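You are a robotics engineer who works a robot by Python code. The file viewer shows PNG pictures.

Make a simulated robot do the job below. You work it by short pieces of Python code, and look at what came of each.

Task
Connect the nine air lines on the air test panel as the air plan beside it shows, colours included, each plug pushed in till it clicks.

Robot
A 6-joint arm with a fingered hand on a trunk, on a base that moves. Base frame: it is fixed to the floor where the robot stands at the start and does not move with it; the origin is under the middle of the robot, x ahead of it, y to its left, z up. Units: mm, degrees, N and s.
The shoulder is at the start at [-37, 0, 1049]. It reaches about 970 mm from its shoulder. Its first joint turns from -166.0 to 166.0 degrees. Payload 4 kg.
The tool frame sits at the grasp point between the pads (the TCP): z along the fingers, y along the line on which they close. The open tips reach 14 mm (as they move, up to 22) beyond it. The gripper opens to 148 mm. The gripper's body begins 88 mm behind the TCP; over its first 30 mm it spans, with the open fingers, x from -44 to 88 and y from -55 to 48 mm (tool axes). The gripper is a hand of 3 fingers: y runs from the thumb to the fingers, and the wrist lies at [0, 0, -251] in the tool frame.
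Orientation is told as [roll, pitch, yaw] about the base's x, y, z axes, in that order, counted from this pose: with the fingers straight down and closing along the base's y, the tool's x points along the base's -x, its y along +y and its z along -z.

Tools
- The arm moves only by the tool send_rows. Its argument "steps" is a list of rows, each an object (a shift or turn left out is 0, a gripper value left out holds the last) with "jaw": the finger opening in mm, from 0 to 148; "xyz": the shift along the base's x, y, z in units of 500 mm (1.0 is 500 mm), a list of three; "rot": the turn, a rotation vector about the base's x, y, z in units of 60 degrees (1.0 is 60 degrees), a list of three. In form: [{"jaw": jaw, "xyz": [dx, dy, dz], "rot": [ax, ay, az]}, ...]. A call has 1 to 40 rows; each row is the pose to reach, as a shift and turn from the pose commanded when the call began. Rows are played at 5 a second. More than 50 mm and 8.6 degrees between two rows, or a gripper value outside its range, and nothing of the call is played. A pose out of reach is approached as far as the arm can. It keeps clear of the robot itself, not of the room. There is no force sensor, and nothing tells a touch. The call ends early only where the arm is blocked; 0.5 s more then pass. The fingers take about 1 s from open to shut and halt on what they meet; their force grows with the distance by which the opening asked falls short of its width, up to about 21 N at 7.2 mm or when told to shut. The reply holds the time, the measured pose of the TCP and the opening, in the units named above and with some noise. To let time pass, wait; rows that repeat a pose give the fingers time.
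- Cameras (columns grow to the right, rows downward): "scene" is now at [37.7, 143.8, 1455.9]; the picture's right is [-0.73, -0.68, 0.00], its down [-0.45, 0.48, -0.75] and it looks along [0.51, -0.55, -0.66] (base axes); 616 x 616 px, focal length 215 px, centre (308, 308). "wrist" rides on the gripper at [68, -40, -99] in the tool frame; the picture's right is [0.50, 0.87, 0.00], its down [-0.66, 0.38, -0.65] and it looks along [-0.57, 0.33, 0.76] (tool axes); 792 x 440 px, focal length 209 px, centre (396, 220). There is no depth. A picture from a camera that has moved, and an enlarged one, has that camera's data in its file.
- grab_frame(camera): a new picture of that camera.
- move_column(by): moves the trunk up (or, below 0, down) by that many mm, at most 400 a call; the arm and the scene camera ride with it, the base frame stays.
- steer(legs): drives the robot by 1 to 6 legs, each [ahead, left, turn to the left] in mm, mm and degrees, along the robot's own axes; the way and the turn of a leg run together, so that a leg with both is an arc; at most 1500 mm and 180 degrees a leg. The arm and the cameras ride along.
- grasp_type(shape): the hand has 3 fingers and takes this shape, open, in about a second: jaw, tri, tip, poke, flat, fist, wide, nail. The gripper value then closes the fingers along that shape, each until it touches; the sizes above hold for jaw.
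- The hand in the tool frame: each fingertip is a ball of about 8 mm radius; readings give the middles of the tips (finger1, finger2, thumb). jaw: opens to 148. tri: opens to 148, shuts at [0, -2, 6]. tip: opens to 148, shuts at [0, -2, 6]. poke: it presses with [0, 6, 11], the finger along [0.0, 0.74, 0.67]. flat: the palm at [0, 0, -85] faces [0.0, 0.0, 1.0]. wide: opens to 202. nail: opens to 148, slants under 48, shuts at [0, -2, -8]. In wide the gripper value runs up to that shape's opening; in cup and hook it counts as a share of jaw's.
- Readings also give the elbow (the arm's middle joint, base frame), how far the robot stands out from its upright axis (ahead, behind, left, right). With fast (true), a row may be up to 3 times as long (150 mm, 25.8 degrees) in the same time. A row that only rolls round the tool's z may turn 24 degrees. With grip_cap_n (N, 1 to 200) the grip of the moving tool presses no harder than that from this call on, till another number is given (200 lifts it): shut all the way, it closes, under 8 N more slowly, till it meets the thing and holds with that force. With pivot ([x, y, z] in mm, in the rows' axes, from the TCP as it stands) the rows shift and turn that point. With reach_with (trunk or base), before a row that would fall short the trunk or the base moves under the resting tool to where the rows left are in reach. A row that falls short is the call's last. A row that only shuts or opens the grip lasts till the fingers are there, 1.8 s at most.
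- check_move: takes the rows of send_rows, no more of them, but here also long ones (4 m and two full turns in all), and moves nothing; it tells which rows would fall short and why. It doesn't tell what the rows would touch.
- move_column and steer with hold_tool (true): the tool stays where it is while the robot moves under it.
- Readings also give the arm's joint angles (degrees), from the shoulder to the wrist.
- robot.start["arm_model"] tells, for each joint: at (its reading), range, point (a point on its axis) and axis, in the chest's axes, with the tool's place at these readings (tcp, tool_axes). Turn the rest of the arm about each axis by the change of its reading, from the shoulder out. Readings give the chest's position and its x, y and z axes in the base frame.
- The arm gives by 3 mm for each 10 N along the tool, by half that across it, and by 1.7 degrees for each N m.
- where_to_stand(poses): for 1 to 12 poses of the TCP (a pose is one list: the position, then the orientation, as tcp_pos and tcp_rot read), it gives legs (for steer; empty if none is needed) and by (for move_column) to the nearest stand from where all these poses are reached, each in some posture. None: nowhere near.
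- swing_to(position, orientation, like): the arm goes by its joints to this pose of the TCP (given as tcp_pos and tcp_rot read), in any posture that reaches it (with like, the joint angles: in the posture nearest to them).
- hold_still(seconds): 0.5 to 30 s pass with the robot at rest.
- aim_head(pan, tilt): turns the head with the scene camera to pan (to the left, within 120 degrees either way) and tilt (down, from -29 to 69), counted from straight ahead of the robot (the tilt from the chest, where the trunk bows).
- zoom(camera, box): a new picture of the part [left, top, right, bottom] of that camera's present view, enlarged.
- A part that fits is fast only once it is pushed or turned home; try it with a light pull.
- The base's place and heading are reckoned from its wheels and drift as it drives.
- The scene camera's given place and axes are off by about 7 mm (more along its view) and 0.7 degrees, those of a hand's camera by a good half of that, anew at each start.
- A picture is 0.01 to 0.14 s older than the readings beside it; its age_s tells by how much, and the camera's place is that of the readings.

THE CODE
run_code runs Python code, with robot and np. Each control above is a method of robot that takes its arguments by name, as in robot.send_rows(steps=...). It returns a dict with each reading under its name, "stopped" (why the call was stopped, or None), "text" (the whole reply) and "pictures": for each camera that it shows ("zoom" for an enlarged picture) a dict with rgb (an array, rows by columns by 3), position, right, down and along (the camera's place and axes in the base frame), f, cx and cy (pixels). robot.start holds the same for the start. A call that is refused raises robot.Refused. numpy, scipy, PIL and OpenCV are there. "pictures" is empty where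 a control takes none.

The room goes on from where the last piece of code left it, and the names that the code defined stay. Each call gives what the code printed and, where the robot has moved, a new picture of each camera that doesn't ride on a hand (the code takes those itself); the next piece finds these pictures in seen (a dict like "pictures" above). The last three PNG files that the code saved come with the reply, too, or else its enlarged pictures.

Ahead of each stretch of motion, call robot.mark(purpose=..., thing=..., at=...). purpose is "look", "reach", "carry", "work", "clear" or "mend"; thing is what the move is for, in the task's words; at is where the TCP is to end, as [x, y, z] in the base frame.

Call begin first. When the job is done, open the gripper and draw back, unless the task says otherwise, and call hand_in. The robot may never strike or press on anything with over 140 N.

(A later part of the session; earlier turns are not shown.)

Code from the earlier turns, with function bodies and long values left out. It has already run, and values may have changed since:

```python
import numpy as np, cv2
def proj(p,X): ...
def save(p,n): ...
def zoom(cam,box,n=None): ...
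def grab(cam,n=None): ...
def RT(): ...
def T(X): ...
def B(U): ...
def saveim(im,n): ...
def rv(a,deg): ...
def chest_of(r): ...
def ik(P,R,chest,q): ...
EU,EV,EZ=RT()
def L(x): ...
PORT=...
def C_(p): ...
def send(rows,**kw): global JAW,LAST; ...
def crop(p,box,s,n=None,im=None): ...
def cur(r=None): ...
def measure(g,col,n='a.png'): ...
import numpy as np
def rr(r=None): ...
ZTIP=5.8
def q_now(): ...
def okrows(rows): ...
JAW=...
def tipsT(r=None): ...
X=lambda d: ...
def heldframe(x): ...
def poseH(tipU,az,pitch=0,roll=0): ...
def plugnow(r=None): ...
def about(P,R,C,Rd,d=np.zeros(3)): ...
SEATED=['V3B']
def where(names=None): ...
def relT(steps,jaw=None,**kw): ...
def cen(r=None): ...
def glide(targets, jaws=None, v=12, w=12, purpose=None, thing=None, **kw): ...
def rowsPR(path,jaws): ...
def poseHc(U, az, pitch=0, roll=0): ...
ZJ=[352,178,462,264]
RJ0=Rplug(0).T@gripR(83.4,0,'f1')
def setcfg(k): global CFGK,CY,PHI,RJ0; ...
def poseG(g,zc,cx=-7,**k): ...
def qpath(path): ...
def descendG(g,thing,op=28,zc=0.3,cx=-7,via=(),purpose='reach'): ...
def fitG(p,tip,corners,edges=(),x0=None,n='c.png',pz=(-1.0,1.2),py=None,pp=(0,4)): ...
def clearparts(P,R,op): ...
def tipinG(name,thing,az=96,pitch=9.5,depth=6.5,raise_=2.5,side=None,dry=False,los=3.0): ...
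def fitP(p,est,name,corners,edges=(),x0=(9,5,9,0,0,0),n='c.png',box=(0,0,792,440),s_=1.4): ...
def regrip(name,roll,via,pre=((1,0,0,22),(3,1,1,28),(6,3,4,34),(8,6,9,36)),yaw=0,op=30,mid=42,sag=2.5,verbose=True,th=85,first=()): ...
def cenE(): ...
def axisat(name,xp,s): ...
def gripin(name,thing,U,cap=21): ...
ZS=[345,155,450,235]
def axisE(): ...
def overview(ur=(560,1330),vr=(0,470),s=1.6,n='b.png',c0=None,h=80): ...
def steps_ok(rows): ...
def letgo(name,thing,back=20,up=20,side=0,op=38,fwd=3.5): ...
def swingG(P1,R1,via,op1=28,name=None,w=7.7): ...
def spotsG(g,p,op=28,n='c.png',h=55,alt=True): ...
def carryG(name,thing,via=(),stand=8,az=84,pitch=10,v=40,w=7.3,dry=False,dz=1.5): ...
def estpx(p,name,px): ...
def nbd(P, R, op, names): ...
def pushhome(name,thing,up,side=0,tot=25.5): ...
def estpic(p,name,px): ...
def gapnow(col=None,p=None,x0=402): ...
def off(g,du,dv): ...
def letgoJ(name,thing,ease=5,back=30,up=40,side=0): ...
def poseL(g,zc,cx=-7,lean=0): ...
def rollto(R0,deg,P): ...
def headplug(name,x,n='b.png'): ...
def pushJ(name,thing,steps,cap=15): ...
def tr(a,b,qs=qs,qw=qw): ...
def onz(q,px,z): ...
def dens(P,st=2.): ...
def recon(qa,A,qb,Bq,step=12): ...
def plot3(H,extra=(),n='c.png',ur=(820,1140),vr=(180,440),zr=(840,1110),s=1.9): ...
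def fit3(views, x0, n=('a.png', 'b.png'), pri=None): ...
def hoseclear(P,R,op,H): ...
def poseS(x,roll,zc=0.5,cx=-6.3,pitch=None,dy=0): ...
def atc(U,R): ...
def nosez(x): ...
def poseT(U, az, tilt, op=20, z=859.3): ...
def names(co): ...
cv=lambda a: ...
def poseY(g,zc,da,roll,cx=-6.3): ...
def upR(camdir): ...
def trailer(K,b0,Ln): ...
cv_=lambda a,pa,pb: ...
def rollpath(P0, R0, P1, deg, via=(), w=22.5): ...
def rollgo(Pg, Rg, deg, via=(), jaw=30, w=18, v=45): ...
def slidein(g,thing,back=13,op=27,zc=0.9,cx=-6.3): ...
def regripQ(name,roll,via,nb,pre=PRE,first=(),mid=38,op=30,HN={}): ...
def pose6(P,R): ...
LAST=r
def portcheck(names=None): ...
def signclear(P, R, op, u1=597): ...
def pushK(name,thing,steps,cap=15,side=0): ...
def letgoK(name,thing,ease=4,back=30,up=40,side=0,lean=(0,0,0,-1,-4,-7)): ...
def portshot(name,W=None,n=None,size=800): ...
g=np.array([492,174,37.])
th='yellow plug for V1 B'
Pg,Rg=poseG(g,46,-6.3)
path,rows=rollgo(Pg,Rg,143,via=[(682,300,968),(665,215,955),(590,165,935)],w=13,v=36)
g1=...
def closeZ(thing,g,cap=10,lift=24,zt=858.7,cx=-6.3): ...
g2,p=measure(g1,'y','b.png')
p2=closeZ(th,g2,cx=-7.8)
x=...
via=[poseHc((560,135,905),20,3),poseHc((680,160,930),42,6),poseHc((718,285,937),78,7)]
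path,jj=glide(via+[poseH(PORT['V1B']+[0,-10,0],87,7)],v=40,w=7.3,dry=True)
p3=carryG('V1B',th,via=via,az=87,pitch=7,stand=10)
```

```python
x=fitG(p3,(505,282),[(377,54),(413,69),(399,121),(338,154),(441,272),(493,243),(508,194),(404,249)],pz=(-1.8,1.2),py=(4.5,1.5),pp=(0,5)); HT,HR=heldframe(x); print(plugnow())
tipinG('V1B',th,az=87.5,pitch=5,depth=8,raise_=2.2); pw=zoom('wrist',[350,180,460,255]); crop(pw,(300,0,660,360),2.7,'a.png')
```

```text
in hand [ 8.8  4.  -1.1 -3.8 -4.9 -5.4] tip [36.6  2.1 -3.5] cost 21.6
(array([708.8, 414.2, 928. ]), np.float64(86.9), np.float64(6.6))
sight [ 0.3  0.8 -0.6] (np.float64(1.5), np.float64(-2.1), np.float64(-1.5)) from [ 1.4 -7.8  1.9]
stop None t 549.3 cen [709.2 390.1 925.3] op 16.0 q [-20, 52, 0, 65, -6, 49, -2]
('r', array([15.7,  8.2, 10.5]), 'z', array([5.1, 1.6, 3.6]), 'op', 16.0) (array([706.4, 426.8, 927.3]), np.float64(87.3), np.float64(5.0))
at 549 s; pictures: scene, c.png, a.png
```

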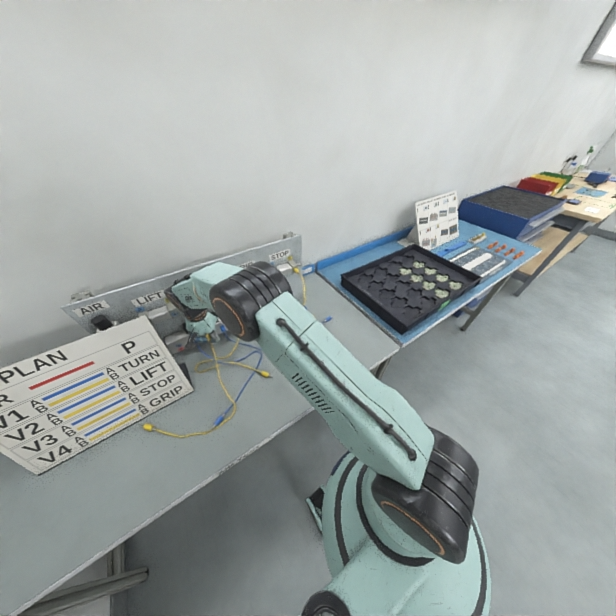

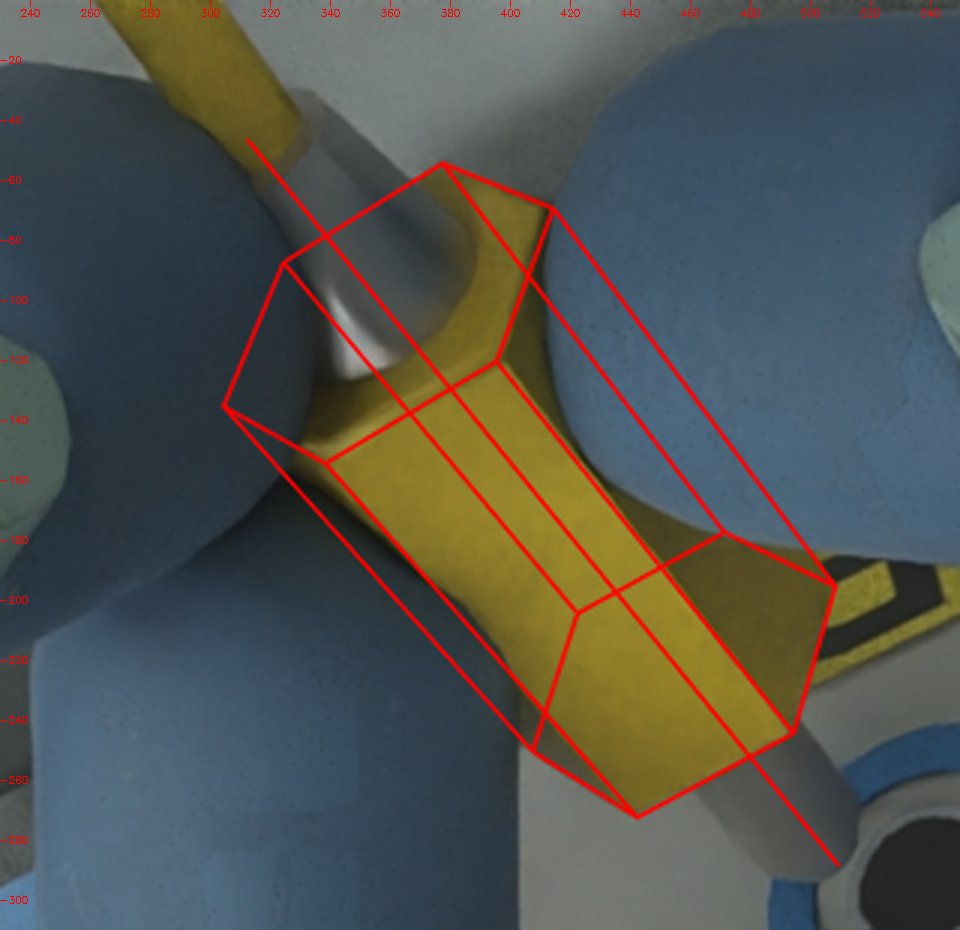

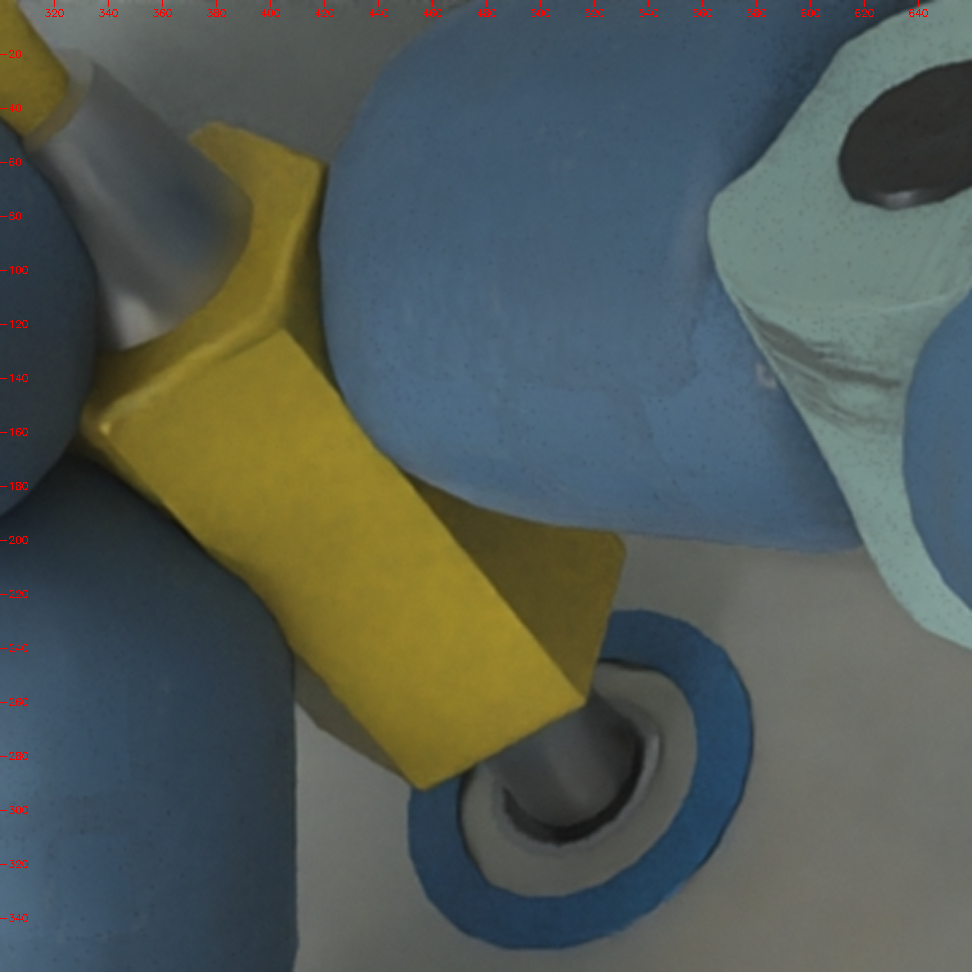

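```python
est=estpx(pw,'V1B',(514,288))
xp=fitP(pw,est,'V1B',[(380,44),(420,60),(405,121),(338,162),(456,293),(516,259),(532,203),(418,269)],x0=(10,-3,4,0,0,0),box=(300,0,660,360),s_=2.4)
P,R=cur(); Cb=B(cen()); print(np.degrees(np.arccos(-R[2,2])),clearparts(P,R,5))
for a in (5,8,11,14,18):
  for yw in (0,-6):
    P1,R1=about(P,R,Cb,rv(EU,a)@rv(EZ,yw),EV*xp[0]+EZ*2); print(a,yw,clearparts(P1,R1,5),signclear(P1,R1,8),nbd(P1,R1,5,['V1A','V2A']),ik(P1,R1,chest_of(LAST),q_now())[0].round(0))
```

```text
fix (table axes) [0.9 0.1 0.5] [-0. -0. -0.] cost 0.1
gap,yaw,pitch,roll,du,dz [11.2 -2.5  3.7 -6.1 -0.3  0. ] depth 4.3 cost 4.9 sd [0.4 0.3 0.5]
9.910348900600667 (np.float64(6.2), np.float64(1.6), np.float64(1.7))
5 0 (np.float64(-3.3), np.float64(-5.3), np.float64(-0.7)) 45 15.0 [-20.  51.  69. -10.  42.   0.]
5 -6 (np.float64(-1.5), np.float64(-3.3), np.float64(-2.5)) 38 16.0 [-21.  51.  68. -11.  43.   8.]
8 0 (np.float64(-2.2), np.float64(-3.7), np.float64(0.0)) 45 15.0 [-21.  49.  73. -13.  37.   3.]
8 -6 (np.float64(-0.5), np.float64(-1.8), np.float64(-0.8)) 38 16.0 [-21.  50.  72. -14.  38.  11.]
11 0 (np.float64(-1.0), np.float64(-2.0), np.float64(1.5)) 45 15.0 [-21.  48.  76. -16.  32.   7.]
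11 -6 (np.float64(0.6), np.float64(-0.2), np.float64(1.5)) 37 16.0 [-21.  48.  76. -18.  33.  15.]
14 0 (np.float64(0.1), np.float64(-0.3), np.float64(3.4)) 45 15.0 [-21.  47.  80. -21.  28.  12.]
14 -6 (np.float64(1.8), np.float64(1.4), np.float64(4.0)) 37 16.0 [-22.  47.  79. -23.  29.  20.]
18 0 (np.float64(1.7), np.float64(1.7), np.float64(6.6)) 45 14.0 [-22.  46.  84. -31.  22.  22.]
18 -6 (np.float64(3.4), np.float64(3.4), np.float64(7.6)) 36 15.0 [-22.  46.  83. -33.  23.  30.]
at 549 s; pictures: c.png
```

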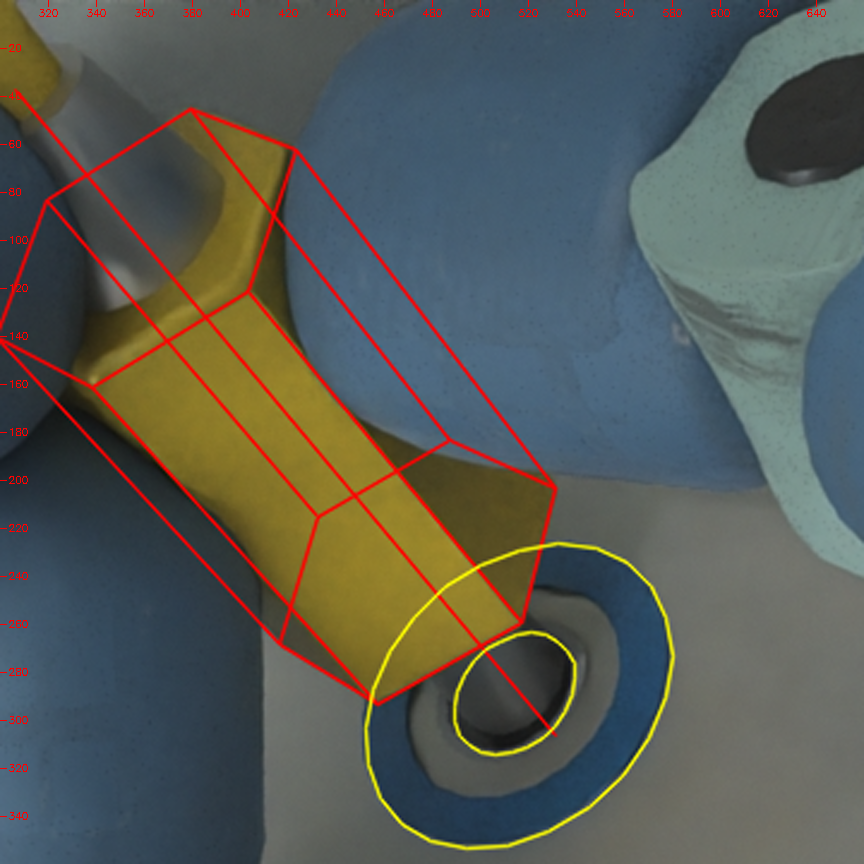

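```python
def pushK(name,thing,steps,cap=15,side=0,yaw=0):
    P,R=cur(); Cb=B(cen()); c0=cen(); am=max(s[0] for s in steps)+1e-6
    path=[about(P,R,Cb,rv(EU,a)@rv(EZ,yaw*a/am),EV*b+EZ*c+EU*side*min(1,b/3)) for a,b,c in steps]
    robot.mark(purpose='work',thing=thing,at=L(P+EV*min(steps[-1][1],8)))
    send(rowsPR(path,JAW),grip_cap_n=cap); print(rr(),(cen()-c0).round(1))
pushK('V1B','yellow plug at V1 B',[(0.5,1.2,1.2),(2,3.5,2),(5,5.5,2.2),(8.5,8,2.2),(11.5,11,2),(13,13.5,1.8),(13,15,1.6)],side=0.8,yaw=-4)
p0=zoom('wrist',[350,180,460,255]); crop(p0,(300,0,660,360),2.7,'a.png')
```

```text
stop None t 551.0 cen [709.8 400.5 930. ] op 14.4 q [-21, 48, 0, 77, -20, 31, 14]
('r', array([14.2,  9.2, 17.5]), 'z', array([5. , 2.4, 7.3]), 'op', 14.4) [ 0.6 10.4  4.7]
at 551 s; pictures: scene, a.png
```

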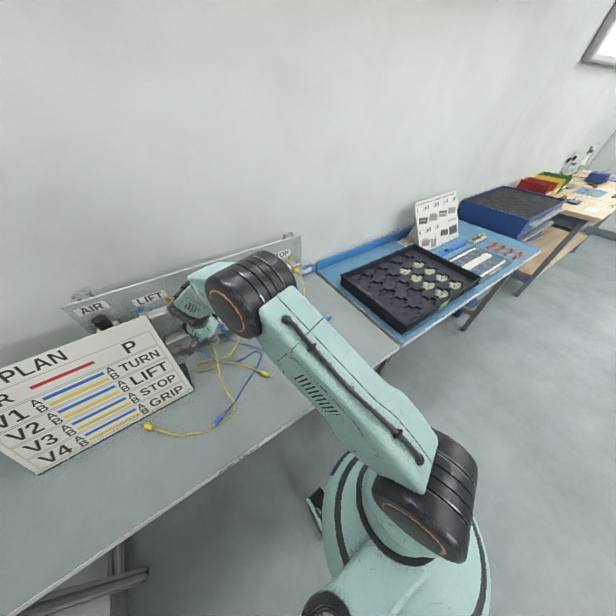

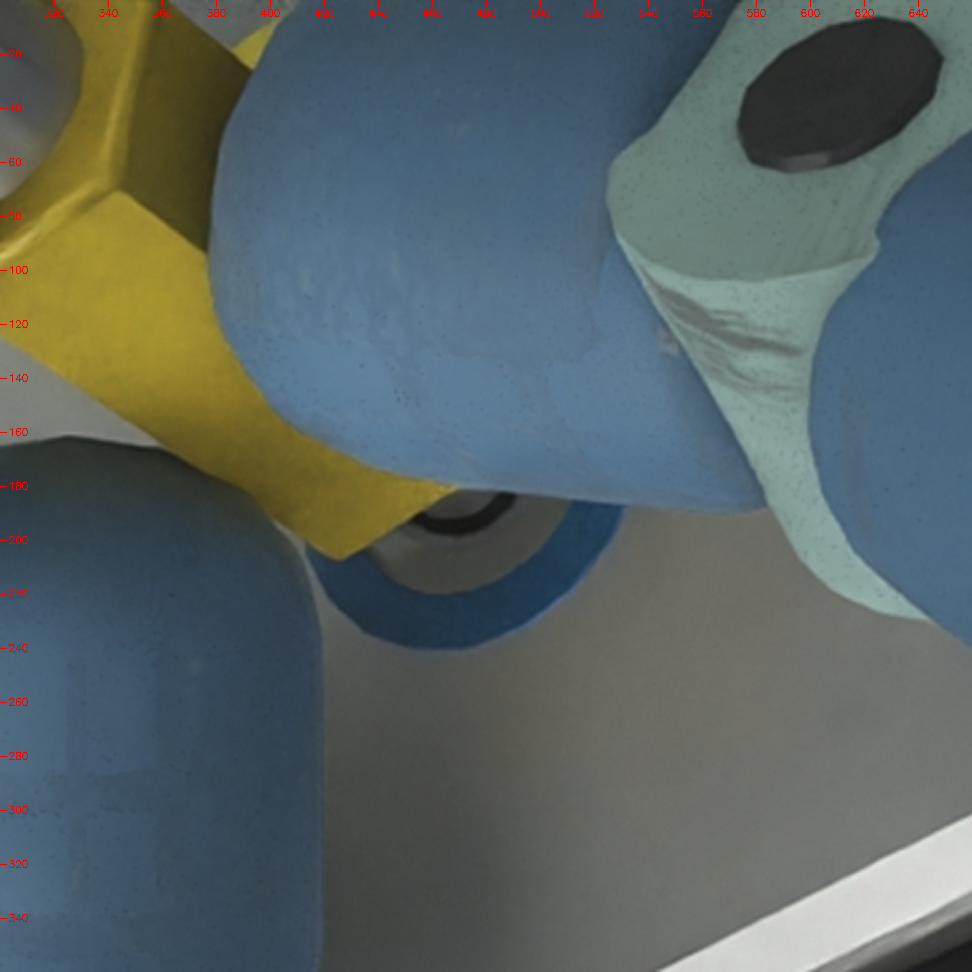

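```python
pp,rows=regrip('V1B',-3,[(0,-43,30),(-4,-41,30),(-5,-38,24),(-4,-34,12)],pre=((0,0.5,0,19),(0.5,2,1,25),(2,5,4,30),(4,8,9,34)),mid=38,first=[-EV*4-EZ*1.0])
print([signclear(xx[0],xx[1],r_['jaw']) for xx,r_ in zip(pp,rows)]); print([int(nbd(xx[0],xx[1],r_['jaw'],['V1A','V2A'])) for xx,r_ in zip(pp,rows)])
```

```text
....++++.....
rows 20 q1 [-27.  61. 104.  26. -77.  50.] {'panel': 0.1, 'cam': 113.3, 'seated': 5.4, 'table': 36.1}
[  2. -26.   3.] 3 5.1 [-7. -4. -9.] [13. 19.  2.]
[  2. -26.   3.] 19 0.5 [ 0.  1. -4.] [17. 26. -1.]
[  2. -28.   4.] 25 0.1 [ 3.  3. -2.] [19. 28. -0.]
[  2. -31.   7.] 30 3.1 [7. 7. 0.] [20. 30.  1.]
[  2. -34.  12.] 34 6.8 [12. 13.  4.] [23. 33.  4.]
[  3. -35.  15.] 34 9.8 [14. 15.  6.] [24. 33.  5.]
[  3. -37.  19.] 35 13.8 [19. 19.  8.] [29. 34.  7.]
[  2. -39.  22.] 35 16.9 [24. 22.  9.] [34. 35.  8.]
[  1. -39.  25.] 36 19.2 [29. 23. 10.] [38. 35.  9.]
[ -1. -40.  26.] 36 20.7 [32. 23. 11.] [41. 34. 10.]
[ -4. -39.  26.] 37 21.1 [35. 20. 11.] [45. 32. 11.]
[ -6. -36.  26.] 37 20.3 [36. 17. 11.] [47. 29. 12.]
[ -6. -35.  21.] 38 19.4 [33. 12. 10.] [46. 25. 12.]
[ -7. -33.  18.] 38 17.0 [30.  8. 11.] [44. 21. 13.]
[ -6. -31.  14.] 38 14.8 [26.  6. 11.] [42. 19. 13.]
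[ -5. -30.  10.] 38 13.6 [23.  4. 10.] [39. 17. 15.]
[ -4. -29.   6.] 38 13.9 [19.  5. 10.] [35. 17. 16.]
[ -2. -29.   2.] 36 15.6 [15.  6.  9.] [30. 17. 16.]
[ -1. -29.  -1.] 33 18.2 [10.  7.  8.] [25. 17. 16.]
[ -0. -29.  -2.] 30 19.4 [8. 7. 6.] [22. 16. 16.]
[39, 39, 39, 39, 39, 40, 42, 42, 41, 40, 38, 37, 37, 36, 36, 34, 31, 26, 20, 18]
[16, 11, 10, 10, 13, 17, 22, 27, 31, 32, 25, 20, 14, 8, 3, -4, -12, -10, -7, -7]
at 551 s; pictures: scene
```

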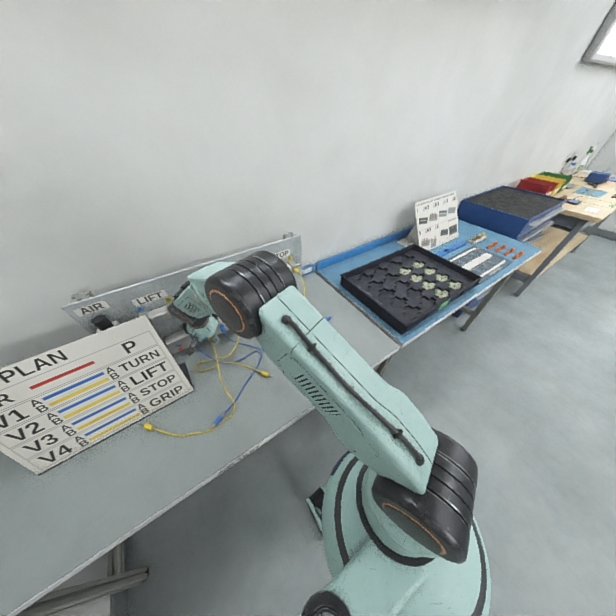

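```python
pp,rows=regrip('V1B',-3,[(0,-43,30),(-4,-41,30),(-5,-38,24),(-4,-34,12)],pre=((0,0.7,0,22),(0.5,2,1,29),(2,5,4,33),(4,8,9,35)),mid=38,first=[-EV*3.5-EZ*0.8],verbose=False)
robot.mark(purpose='reach',thing=th,at=L(pp[-1][0]))
send(rows); print(rr())
est=where(['V1B','P']); pw=zoom('wrist',ZS); save(pw,'a.png'); grab('wrist','b.png'); print(cenE()-PORT['V1B'])
```

```text
....++++.....
rows 20 q1 [-27.  61. 104.  26. -77.  50.] {'panel': -1.7, 'cam': 112.8, 'seated': 4.1, 'table': 36.1}
stop None t 555.9 cen [707.  398.9 920.5] op 28.4 q [-27, 62, 0, 103, 26, -76, 50]
('r', array([20.8, 21.7, 22.2]), 'z', array([5.8, 5.2, 6.7]), 'op', 28.4)
V1B [-0.2  0.  -0.8] 0.37 0.12
fix (table axes) [0. 0. 0.] [0. 0. 0.] cost 0.0
[ -0.3 -23.1  -5.6]
at 556 s; pictures: scene, a.png, b.png
```

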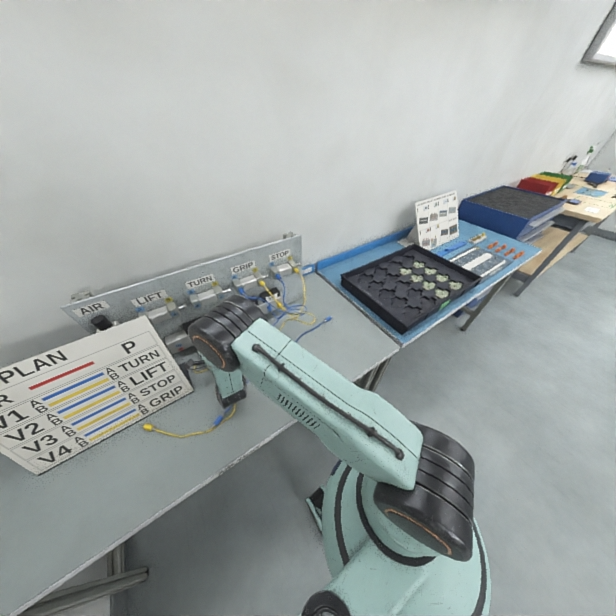

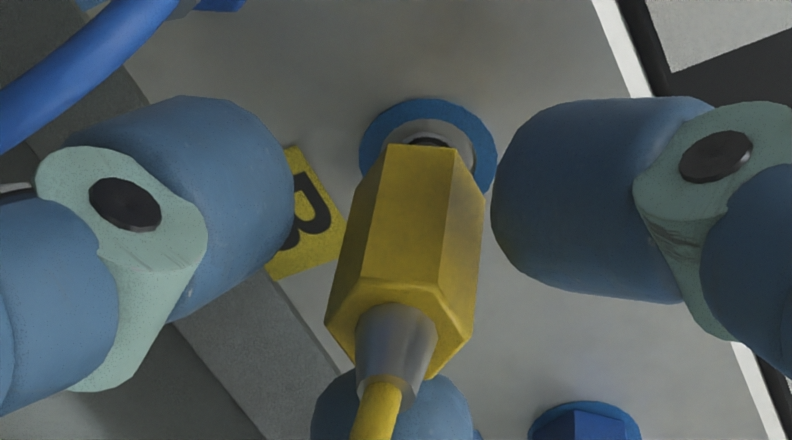

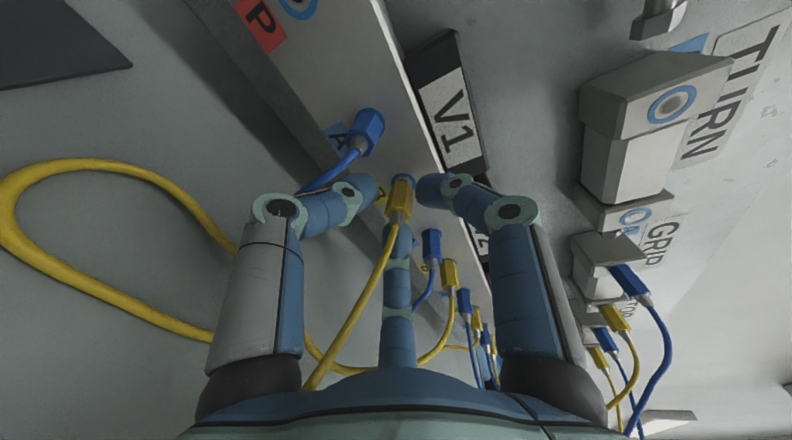

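```python
est=estpx(pw,'V1B',(428,159))
xp=fitP(pw,est,'V1B',[(388,143),(457,148),(487,199),(438,283),(360,278),(324,323),(472,334)],x0=(7,0,5,0,0,0),box=(250,60,560,420),s_=2.2)
COL='y'; gripin('V1B',th,axisat('V1B',xp,xp[0]+18.5)); print(axisE()[0]-PORT['V1B'],axisE()[1]); p0=zoom('wrist',ZS,'a.png'); print(gapnow(p=p0))
```

```text
fix (table axes) [0.4 0.2 1.4] [-0. -0. -0.] cost 0.3
gap,yaw,pitch,roll,du,dz [ 8.1 -1.3  2.8 -3.2 -0.2  0.1] depth 7.4 cost 4.2 sd [0.5 0.4 0.4]
shift [-0.9 -3.3  2.2]
stop None t 557.8 cen [706.  396.4 922.3] op 8.3 q [-27, 61, 0, 103, 27, -77, 50]
('r', array([12.1, 11.6, 10.8]), 'z', array([6.3, 6.1, 5.7]), 'op', 8.3) [ -1.3 -25.6  -3.8]
[ -0.8 -24.5  -3.3] 11.53154412316747
(99.3, 141.7, 42.4)
at 558 s; pictures: scene, c.png, a.png
```

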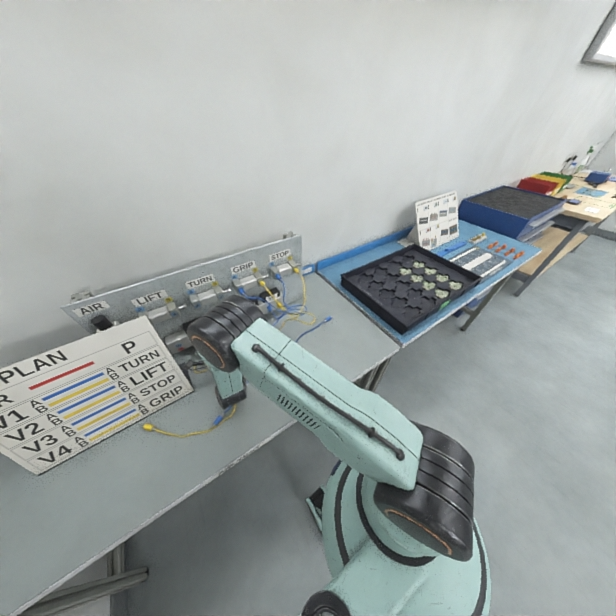

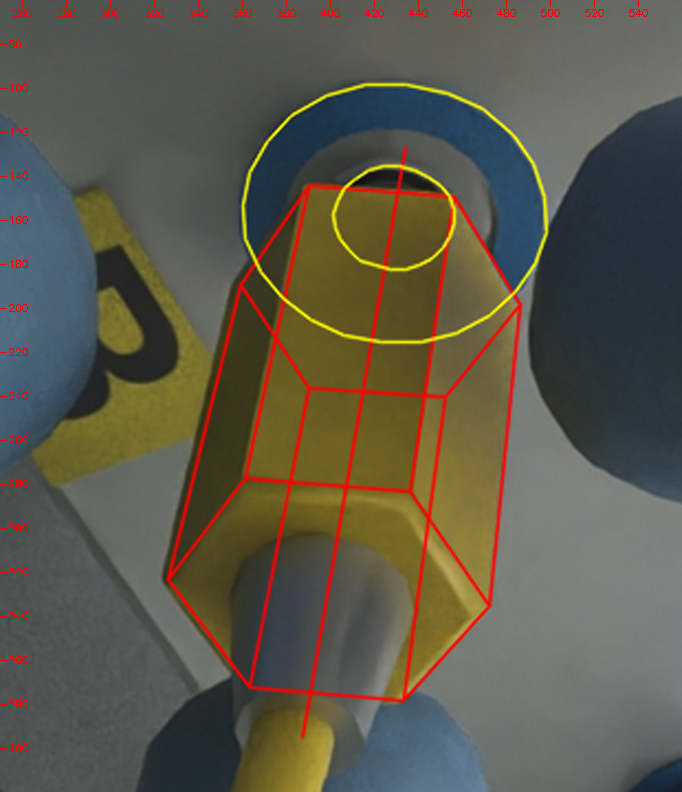

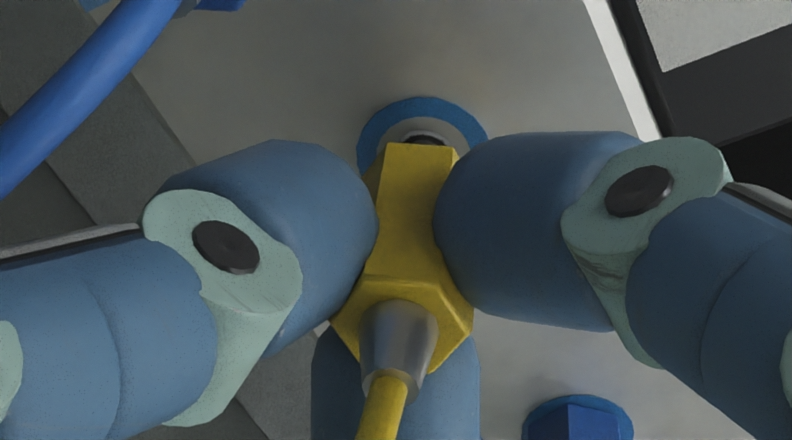

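```python
lag=pushhome('V1B',th,up=2.4,side=0.7,tot=21.5); p1=zoom('wrist',ZS,'a.png'); print(gapnow(p=p1))
```

```text
stop None t 559.6 cen [707.6 405.  925.3] op 8.8 q [-27, 61, 0, 102, 26, -74, 49]
('r', array([11.8, 11.2, 10.8]), 'z', array([4.6, 5. , 5.7]), 'op', 8.8) moved [1.6 8.6 3. ] lag 12.9 [  0.2 -17.   -0.9]
(141.1, 155.3, 14.2)
at 560 s; pictures: scene, a.png
```

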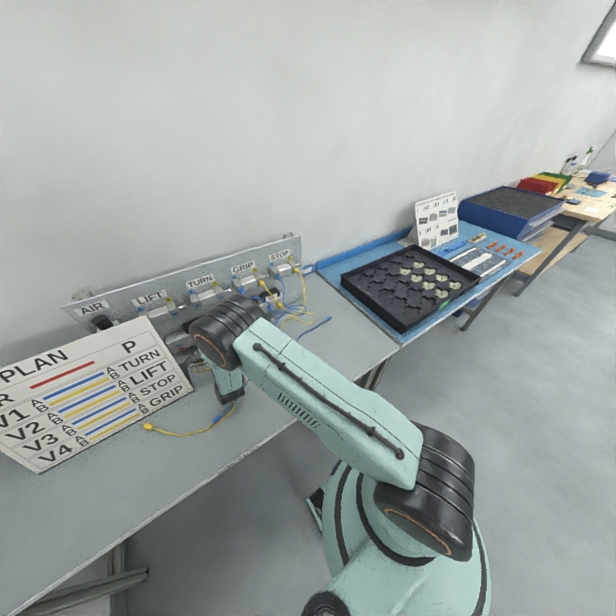

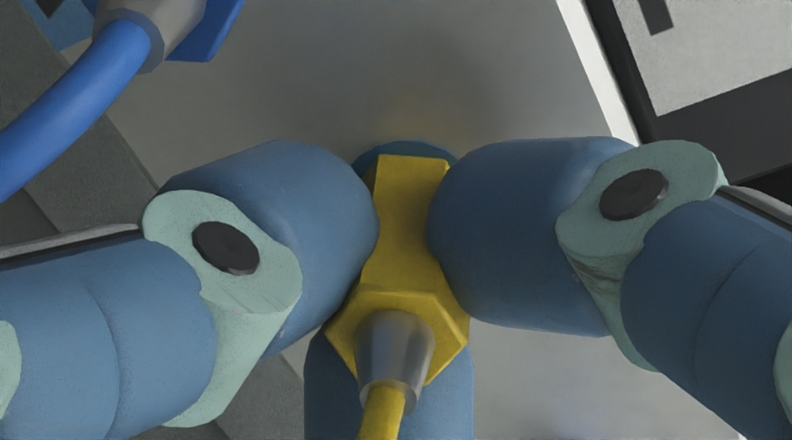

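```python
relT([(0,-5,0),(0,-10,0),(0,-11,0)],0); print(rr(),gapnow())
letgo('V1B',th,fwd=0,back=24,up=18); SEATED.append('V1B'); print(rr())
Rs=np.array([-EU,EV,-EZ]).T; Ps=B((770,298,1225))
path,rows=swingG(Ps,Rs,[(708,362,972),(716,322,1015),(740,295,1130)],op1=60,name='V1B')
print([signclear(a[0],a[1],r_['jaw']) for a,r_ in zip(path,rows)]); print([a[2].round(0)[3:].tolist() for a in path])
```

```text
stop None t 560.3 cen [706.1 404.1 925. ] op 8.4 q [-27, 61, 0, 102, 26, -75, 50]
('r', array([12.8, 11.2, 10.8]), 'z', array([5.7, 5. , 5.7]), 'op', 8.4) (135.2, 149.5, 14.3)
stop None t 562.2 cen [705.6 382.5 943. ] op 37.5 q [-28, 58, 0, 108, 28, -77, 50]
('r', array([25.7, 26.3, 27.7]), 'z', array([5.9, 6.6, 6.1]), 'op', 37.5)
....+++++....
rows 16 True q1 [-16.  29.  59.  -1.  88.  15.] {'panel': 35.6, 'cam': 132.8, 'seated': 17.3, 'table': 66.0} cam z 1003.0
own 13.0
[19, 27, 38, 51, 63, 73, 83, 87, 95, 103, 104, 107, 113, 122, 133, 138]
[[26.0, -72.0, 50.0], [24.0, -62.0, 48.0], [21.0, -52.0, 47.0], [19.0, -41.0, 45.0], [17.0, -29.0, 42.0], [15.0, -16.0, 39.0], [14.0, -3.0, 35.0], [14.0, 3.0, 33.0], [13.0, 15.0, 29.0], [12.0, 26.0, 26.0], [10.0, 38.0, 23.0], [8.0, 49.0, 21.0], [6.0, 60.0, 19.0], [3.0, 71.0, 17.0], [-0.0, 83.0, 16.0], [-1.0, 88.0, 15.0]]
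at 562 s; pictures: scene, 1745_zoom.png
```

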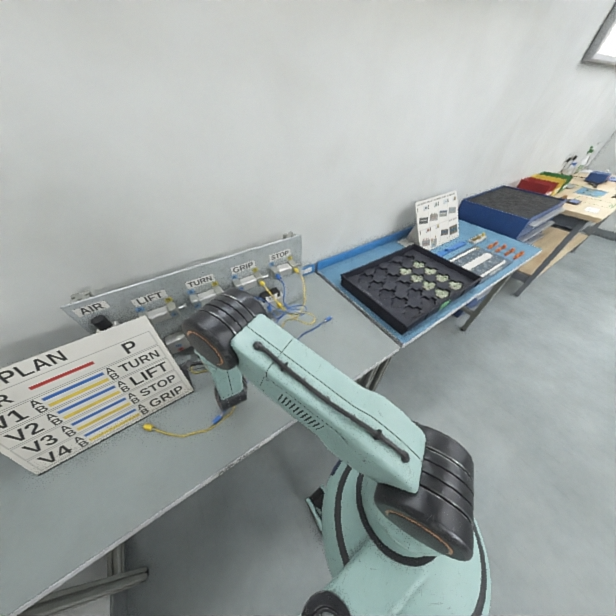

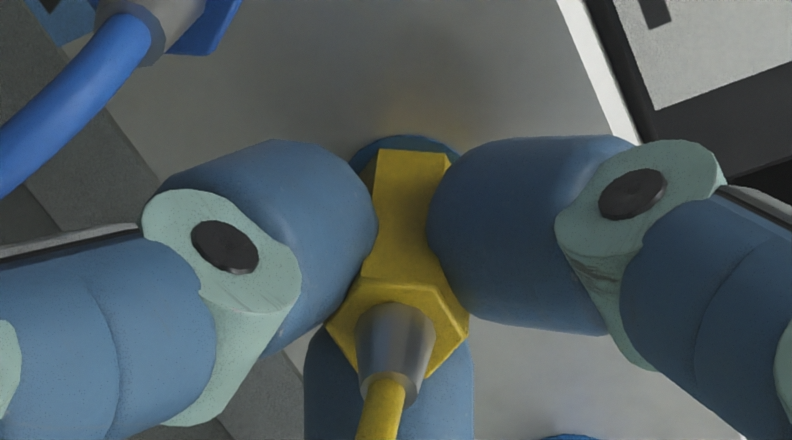

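```python
import inspect
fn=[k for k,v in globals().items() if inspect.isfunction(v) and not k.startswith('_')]
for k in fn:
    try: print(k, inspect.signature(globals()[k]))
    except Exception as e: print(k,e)
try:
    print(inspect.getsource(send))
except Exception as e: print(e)
print(len(rows), LAST.keys())
print(T(LAST['tcp_pos']), LAST['tcp_rot'])
```

```text
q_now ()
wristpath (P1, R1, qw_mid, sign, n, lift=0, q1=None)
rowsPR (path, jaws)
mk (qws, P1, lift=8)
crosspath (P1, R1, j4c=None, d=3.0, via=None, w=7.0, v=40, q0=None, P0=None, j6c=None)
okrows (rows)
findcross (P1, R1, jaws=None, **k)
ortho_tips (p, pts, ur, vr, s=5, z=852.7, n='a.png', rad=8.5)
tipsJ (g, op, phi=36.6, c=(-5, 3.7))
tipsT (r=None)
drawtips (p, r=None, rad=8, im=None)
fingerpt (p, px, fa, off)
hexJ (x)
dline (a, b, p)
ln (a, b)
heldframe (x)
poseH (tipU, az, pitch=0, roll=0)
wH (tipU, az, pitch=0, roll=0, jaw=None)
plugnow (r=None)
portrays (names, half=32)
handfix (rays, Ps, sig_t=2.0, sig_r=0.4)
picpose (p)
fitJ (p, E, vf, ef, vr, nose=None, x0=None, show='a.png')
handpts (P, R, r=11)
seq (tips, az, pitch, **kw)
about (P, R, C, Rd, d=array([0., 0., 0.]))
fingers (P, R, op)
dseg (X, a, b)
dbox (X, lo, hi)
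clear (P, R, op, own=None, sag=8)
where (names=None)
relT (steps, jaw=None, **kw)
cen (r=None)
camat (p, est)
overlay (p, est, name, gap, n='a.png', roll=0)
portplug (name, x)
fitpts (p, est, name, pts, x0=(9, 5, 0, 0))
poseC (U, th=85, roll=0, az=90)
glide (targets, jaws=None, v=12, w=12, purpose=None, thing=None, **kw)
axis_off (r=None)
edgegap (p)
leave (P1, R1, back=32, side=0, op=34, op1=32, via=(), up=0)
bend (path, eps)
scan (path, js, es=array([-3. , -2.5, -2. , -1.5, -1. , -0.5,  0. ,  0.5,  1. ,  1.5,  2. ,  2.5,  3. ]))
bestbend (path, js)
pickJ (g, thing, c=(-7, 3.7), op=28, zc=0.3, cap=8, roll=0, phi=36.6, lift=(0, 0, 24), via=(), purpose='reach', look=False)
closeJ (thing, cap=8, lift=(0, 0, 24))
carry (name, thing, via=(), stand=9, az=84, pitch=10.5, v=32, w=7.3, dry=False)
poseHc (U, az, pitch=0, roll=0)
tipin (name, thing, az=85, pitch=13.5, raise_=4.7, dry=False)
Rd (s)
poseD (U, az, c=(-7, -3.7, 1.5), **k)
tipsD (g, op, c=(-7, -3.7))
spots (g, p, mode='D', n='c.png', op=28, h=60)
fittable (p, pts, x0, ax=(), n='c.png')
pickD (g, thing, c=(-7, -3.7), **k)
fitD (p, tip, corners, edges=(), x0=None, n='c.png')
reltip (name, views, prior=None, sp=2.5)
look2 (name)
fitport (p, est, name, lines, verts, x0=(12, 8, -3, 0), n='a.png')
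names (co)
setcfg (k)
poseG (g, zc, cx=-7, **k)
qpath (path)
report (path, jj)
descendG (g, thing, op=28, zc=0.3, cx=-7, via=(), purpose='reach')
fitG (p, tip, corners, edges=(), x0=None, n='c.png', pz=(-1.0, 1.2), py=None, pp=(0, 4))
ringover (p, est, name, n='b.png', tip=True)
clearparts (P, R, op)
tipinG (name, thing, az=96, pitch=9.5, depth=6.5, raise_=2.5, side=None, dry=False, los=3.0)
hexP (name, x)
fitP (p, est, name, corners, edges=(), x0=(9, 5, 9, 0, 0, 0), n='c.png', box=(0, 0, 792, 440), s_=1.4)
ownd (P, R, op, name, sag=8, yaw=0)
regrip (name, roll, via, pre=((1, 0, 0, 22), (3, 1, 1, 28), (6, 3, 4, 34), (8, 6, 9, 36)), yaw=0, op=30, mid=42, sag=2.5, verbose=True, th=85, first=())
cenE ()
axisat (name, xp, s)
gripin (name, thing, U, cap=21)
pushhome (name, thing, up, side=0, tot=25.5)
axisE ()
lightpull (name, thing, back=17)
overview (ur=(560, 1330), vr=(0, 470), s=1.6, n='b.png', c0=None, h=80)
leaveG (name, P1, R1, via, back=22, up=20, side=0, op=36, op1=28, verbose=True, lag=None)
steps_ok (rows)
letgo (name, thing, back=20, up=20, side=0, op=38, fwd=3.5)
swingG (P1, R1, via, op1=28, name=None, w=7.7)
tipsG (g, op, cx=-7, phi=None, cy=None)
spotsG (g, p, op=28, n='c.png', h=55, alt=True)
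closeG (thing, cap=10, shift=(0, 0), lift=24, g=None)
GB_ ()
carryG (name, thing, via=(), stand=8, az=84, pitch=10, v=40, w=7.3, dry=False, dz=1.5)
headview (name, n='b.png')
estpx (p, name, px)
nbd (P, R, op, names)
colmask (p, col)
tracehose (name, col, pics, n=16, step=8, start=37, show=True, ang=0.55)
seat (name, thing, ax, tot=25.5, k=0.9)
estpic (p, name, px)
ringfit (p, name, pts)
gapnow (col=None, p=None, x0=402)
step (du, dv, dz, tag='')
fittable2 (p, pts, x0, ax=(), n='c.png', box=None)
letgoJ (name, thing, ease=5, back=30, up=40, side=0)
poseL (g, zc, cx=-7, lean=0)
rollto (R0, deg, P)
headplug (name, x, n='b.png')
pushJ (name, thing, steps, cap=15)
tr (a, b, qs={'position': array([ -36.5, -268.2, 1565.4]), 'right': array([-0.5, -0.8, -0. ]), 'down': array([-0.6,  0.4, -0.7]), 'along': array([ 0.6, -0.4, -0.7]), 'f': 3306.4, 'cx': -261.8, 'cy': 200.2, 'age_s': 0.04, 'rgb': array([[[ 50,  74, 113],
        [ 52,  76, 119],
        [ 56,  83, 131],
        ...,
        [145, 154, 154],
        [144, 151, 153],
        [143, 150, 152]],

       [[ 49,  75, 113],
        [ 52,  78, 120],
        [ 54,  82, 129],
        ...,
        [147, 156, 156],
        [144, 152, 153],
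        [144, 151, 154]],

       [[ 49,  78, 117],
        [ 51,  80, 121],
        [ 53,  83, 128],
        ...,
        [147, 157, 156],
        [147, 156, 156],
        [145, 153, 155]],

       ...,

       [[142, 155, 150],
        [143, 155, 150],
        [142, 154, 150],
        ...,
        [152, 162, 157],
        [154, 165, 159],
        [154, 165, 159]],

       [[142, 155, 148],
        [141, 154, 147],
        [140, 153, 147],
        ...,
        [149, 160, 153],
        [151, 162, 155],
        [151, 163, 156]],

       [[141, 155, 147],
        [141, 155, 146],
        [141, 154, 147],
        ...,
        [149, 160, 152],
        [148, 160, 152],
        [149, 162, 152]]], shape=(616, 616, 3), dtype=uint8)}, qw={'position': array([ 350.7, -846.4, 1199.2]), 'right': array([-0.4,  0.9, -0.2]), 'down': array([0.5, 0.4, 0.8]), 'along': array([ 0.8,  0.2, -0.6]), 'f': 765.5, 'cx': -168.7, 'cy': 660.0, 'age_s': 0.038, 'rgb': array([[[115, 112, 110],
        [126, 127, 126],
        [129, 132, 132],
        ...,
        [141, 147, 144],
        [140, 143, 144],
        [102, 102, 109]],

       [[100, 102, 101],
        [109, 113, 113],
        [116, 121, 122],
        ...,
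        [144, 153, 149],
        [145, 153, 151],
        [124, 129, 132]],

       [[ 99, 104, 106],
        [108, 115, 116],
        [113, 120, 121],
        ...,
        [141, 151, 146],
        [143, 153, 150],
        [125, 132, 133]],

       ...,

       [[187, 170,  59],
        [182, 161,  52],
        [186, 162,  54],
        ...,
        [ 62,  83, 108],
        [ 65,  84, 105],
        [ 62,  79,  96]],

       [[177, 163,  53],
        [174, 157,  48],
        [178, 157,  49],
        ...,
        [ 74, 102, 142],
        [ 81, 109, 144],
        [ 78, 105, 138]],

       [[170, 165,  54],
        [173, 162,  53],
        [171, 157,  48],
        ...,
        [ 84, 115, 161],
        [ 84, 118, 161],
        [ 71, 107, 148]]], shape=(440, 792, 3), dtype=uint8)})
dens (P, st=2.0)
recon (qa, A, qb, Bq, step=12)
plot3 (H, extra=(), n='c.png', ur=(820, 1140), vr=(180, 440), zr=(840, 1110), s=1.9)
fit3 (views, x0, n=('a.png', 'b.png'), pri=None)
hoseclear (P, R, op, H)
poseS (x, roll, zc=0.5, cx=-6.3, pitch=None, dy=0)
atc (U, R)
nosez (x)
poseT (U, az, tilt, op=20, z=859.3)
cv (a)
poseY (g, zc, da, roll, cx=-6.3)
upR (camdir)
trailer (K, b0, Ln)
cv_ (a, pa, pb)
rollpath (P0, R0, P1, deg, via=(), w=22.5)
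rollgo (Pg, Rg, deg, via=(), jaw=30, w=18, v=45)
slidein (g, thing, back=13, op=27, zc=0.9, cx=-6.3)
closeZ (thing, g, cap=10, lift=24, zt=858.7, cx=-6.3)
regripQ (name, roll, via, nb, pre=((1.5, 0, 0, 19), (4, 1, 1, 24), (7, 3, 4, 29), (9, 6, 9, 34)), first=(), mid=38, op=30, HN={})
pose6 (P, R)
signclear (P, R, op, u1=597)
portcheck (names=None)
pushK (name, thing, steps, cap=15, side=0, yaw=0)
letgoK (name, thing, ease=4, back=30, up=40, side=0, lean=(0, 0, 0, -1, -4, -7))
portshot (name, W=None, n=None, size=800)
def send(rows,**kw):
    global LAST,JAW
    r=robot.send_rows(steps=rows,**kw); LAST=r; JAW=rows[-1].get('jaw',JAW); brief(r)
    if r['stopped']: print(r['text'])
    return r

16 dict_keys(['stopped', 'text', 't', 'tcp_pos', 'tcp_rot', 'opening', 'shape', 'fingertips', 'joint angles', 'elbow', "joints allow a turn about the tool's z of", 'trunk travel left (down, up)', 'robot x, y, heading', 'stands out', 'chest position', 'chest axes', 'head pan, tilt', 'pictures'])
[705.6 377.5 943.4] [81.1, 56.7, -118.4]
at 562 s; pictures: none, as the robot has not moved
```

```python
S=grab('scene'); saveim(cv2.resize(S['rgb'],None,fx=1.6,fy=1.6,interpolation=cv2.INTER_CUBIC),'a.png')
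c=proj(C_(S),B([520,380,950])); print(c)
p=zoom('scene',[c[0]-80,c[1]-80,c[0]+80,c[1]+80]); saveim(cv2.resize(p['rgb'],None,fx=1.6,fy=1.6,interpolation=cv2.INTER_CUBIC),'b.png')
print(LAST['text'][:1500])
```

```text
[149.1 362.5]
t: 562.2
tcp_pos: [586.4, -463.5, 943.4]
tcp_rot: [81.1, 56.7, -118.4]
opening: 37.5
shape: jaw
fingertips: [[22.4, 12.7, 5.9], [-22.6, 13.5, 6.6], [0.5, -27.7, 6.1]]
joint angles: [-28.1, 57.8, 0.0, 107.7, 27.6, -77.3, 50.2]
elbow: [257.1, -400.4, 1302.3]
joints allow a turn about the tool's z of: [120.0, -220.0]
trunk travel left (down, up): [-305.0, 11.0]
robot x, y, heading: [-77.9, -434.4, -21.9]
stands out: [648.0, 260.0, 361.0, 260.0]
chest position: [-119.8, -418.8, 1162.4]
chest axes: [[0.9229, -0.3745, -0.0895], [0.376, 0.9266, 0.0], [0.0829, -0.0337, 0.996]]
head pan, tilt: [-32.1, 44.9]
at 562 s; pictures: a.png, b.png
```

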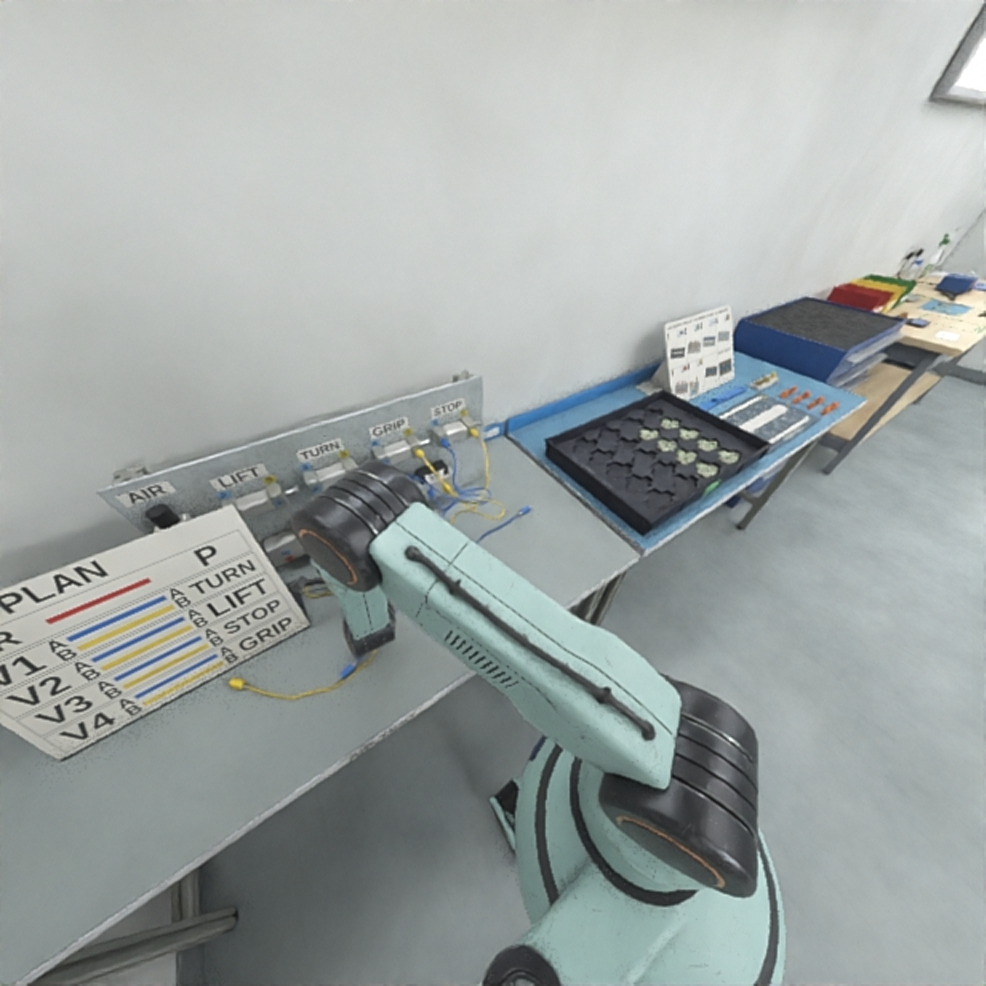

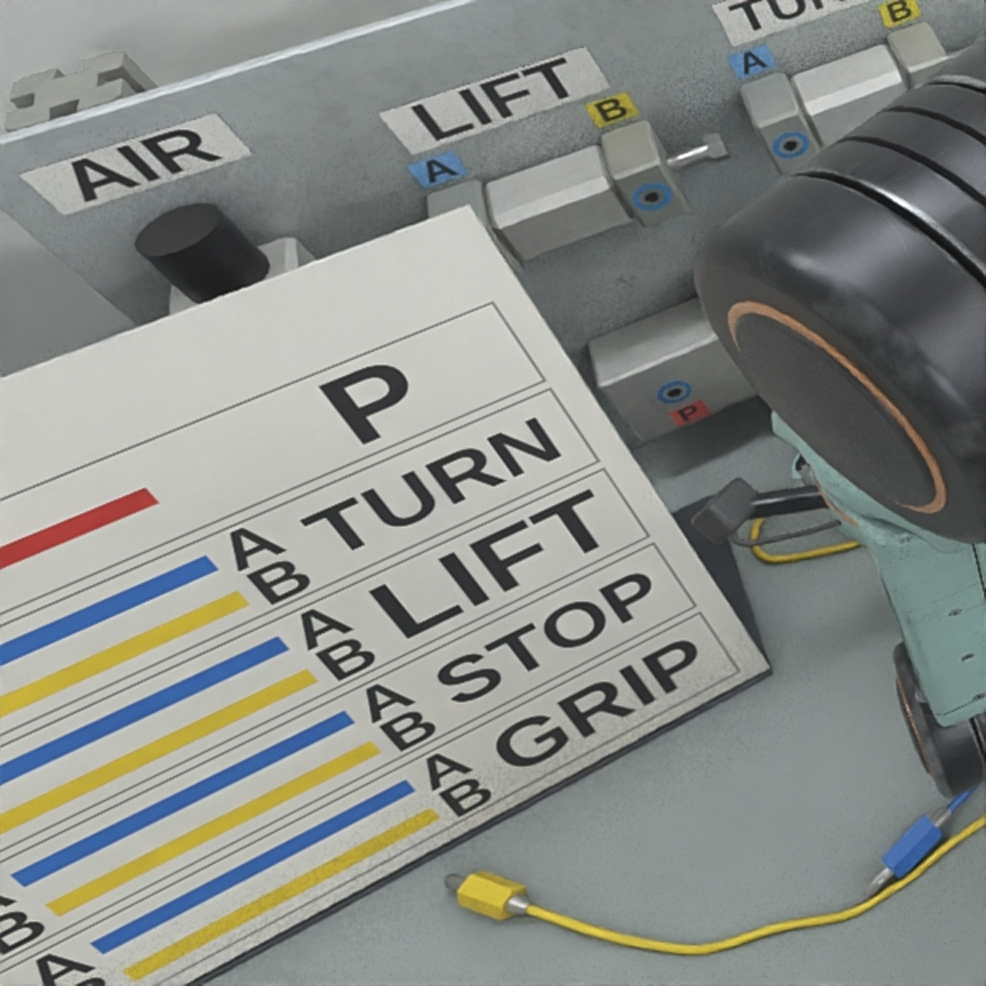

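```python
print(len(rows),steps_ok(rows),okrows(rows),T(path[-1][0]),[signclear(x[0],x[1],40) for x in path])
print(np.array([T(x[0]) for x in path]).round(0))
print(qpath(path).round(0)[[0,5,10,-1]])
```

```text
16 True True [ 770.  298. 1225.] [19, 27, 38, 51, 63, 73, 83, 87, 95, 105, 107, 112, 118, 128, 140, 146]
[[ 706.  373.  953.]
 [ 708.  364.  969.]
 [ 710.  352.  984.]
 [ 713.  336.  998.]
 [ 716.  322. 1014.]
 [ 720.  314. 1035.]
 [ 725.  306. 1059.]
 [ 727.  304. 1070.]
 [ 732.  299. 1092.]
 [ 737.  296. 1114.]
 [ 741.  295. 1135.]
 [ 746.  294. 1155.]
 [ 752.  294. 1174.]
 [ 759.  295. 1195.]
 [ 767.  297. 1216.]
 [ 770.  298. 1225.]]
[[-28.  54. 110.  26. -72.  50.]
 [-21.  23. 119.  15. -16.  39.]
 [-16.  16.  98.  10.  38.  23.]
 [-16.  29.  59.  -1.  88.  15.]]
at 562 s; pictures: scene
```

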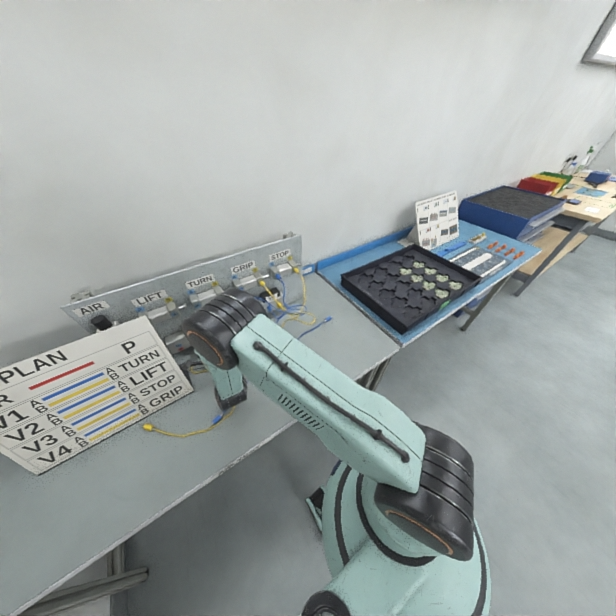

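```python
robot.mark(purpose='reach',thing='air plan (it stands in front of AIR and the red line)',at=L(path[-1][0]))
send(rows)
W=grab('wrist'); saveim(cv2.resize(W['rgb'],None,fx=1.6,fy=1.6,interpolation=cv2.INTER_CUBIC),'a.png')
print(T(cur()[0]),LAST['stands out'],LAST['robot x, y, heading'])
```

```text
stop None t 565.8 cen [ 771.5  297.7 1221.5] op 60.5 q [-16, 28, 0, 59, -1, 88, 15]
[ 771.5  297.7 1226.5] [599.0, 260.0, 361.0, 260.0] [-77.9, -434.4, -21.9]
at 566 s; pictures: scene, a.png
```

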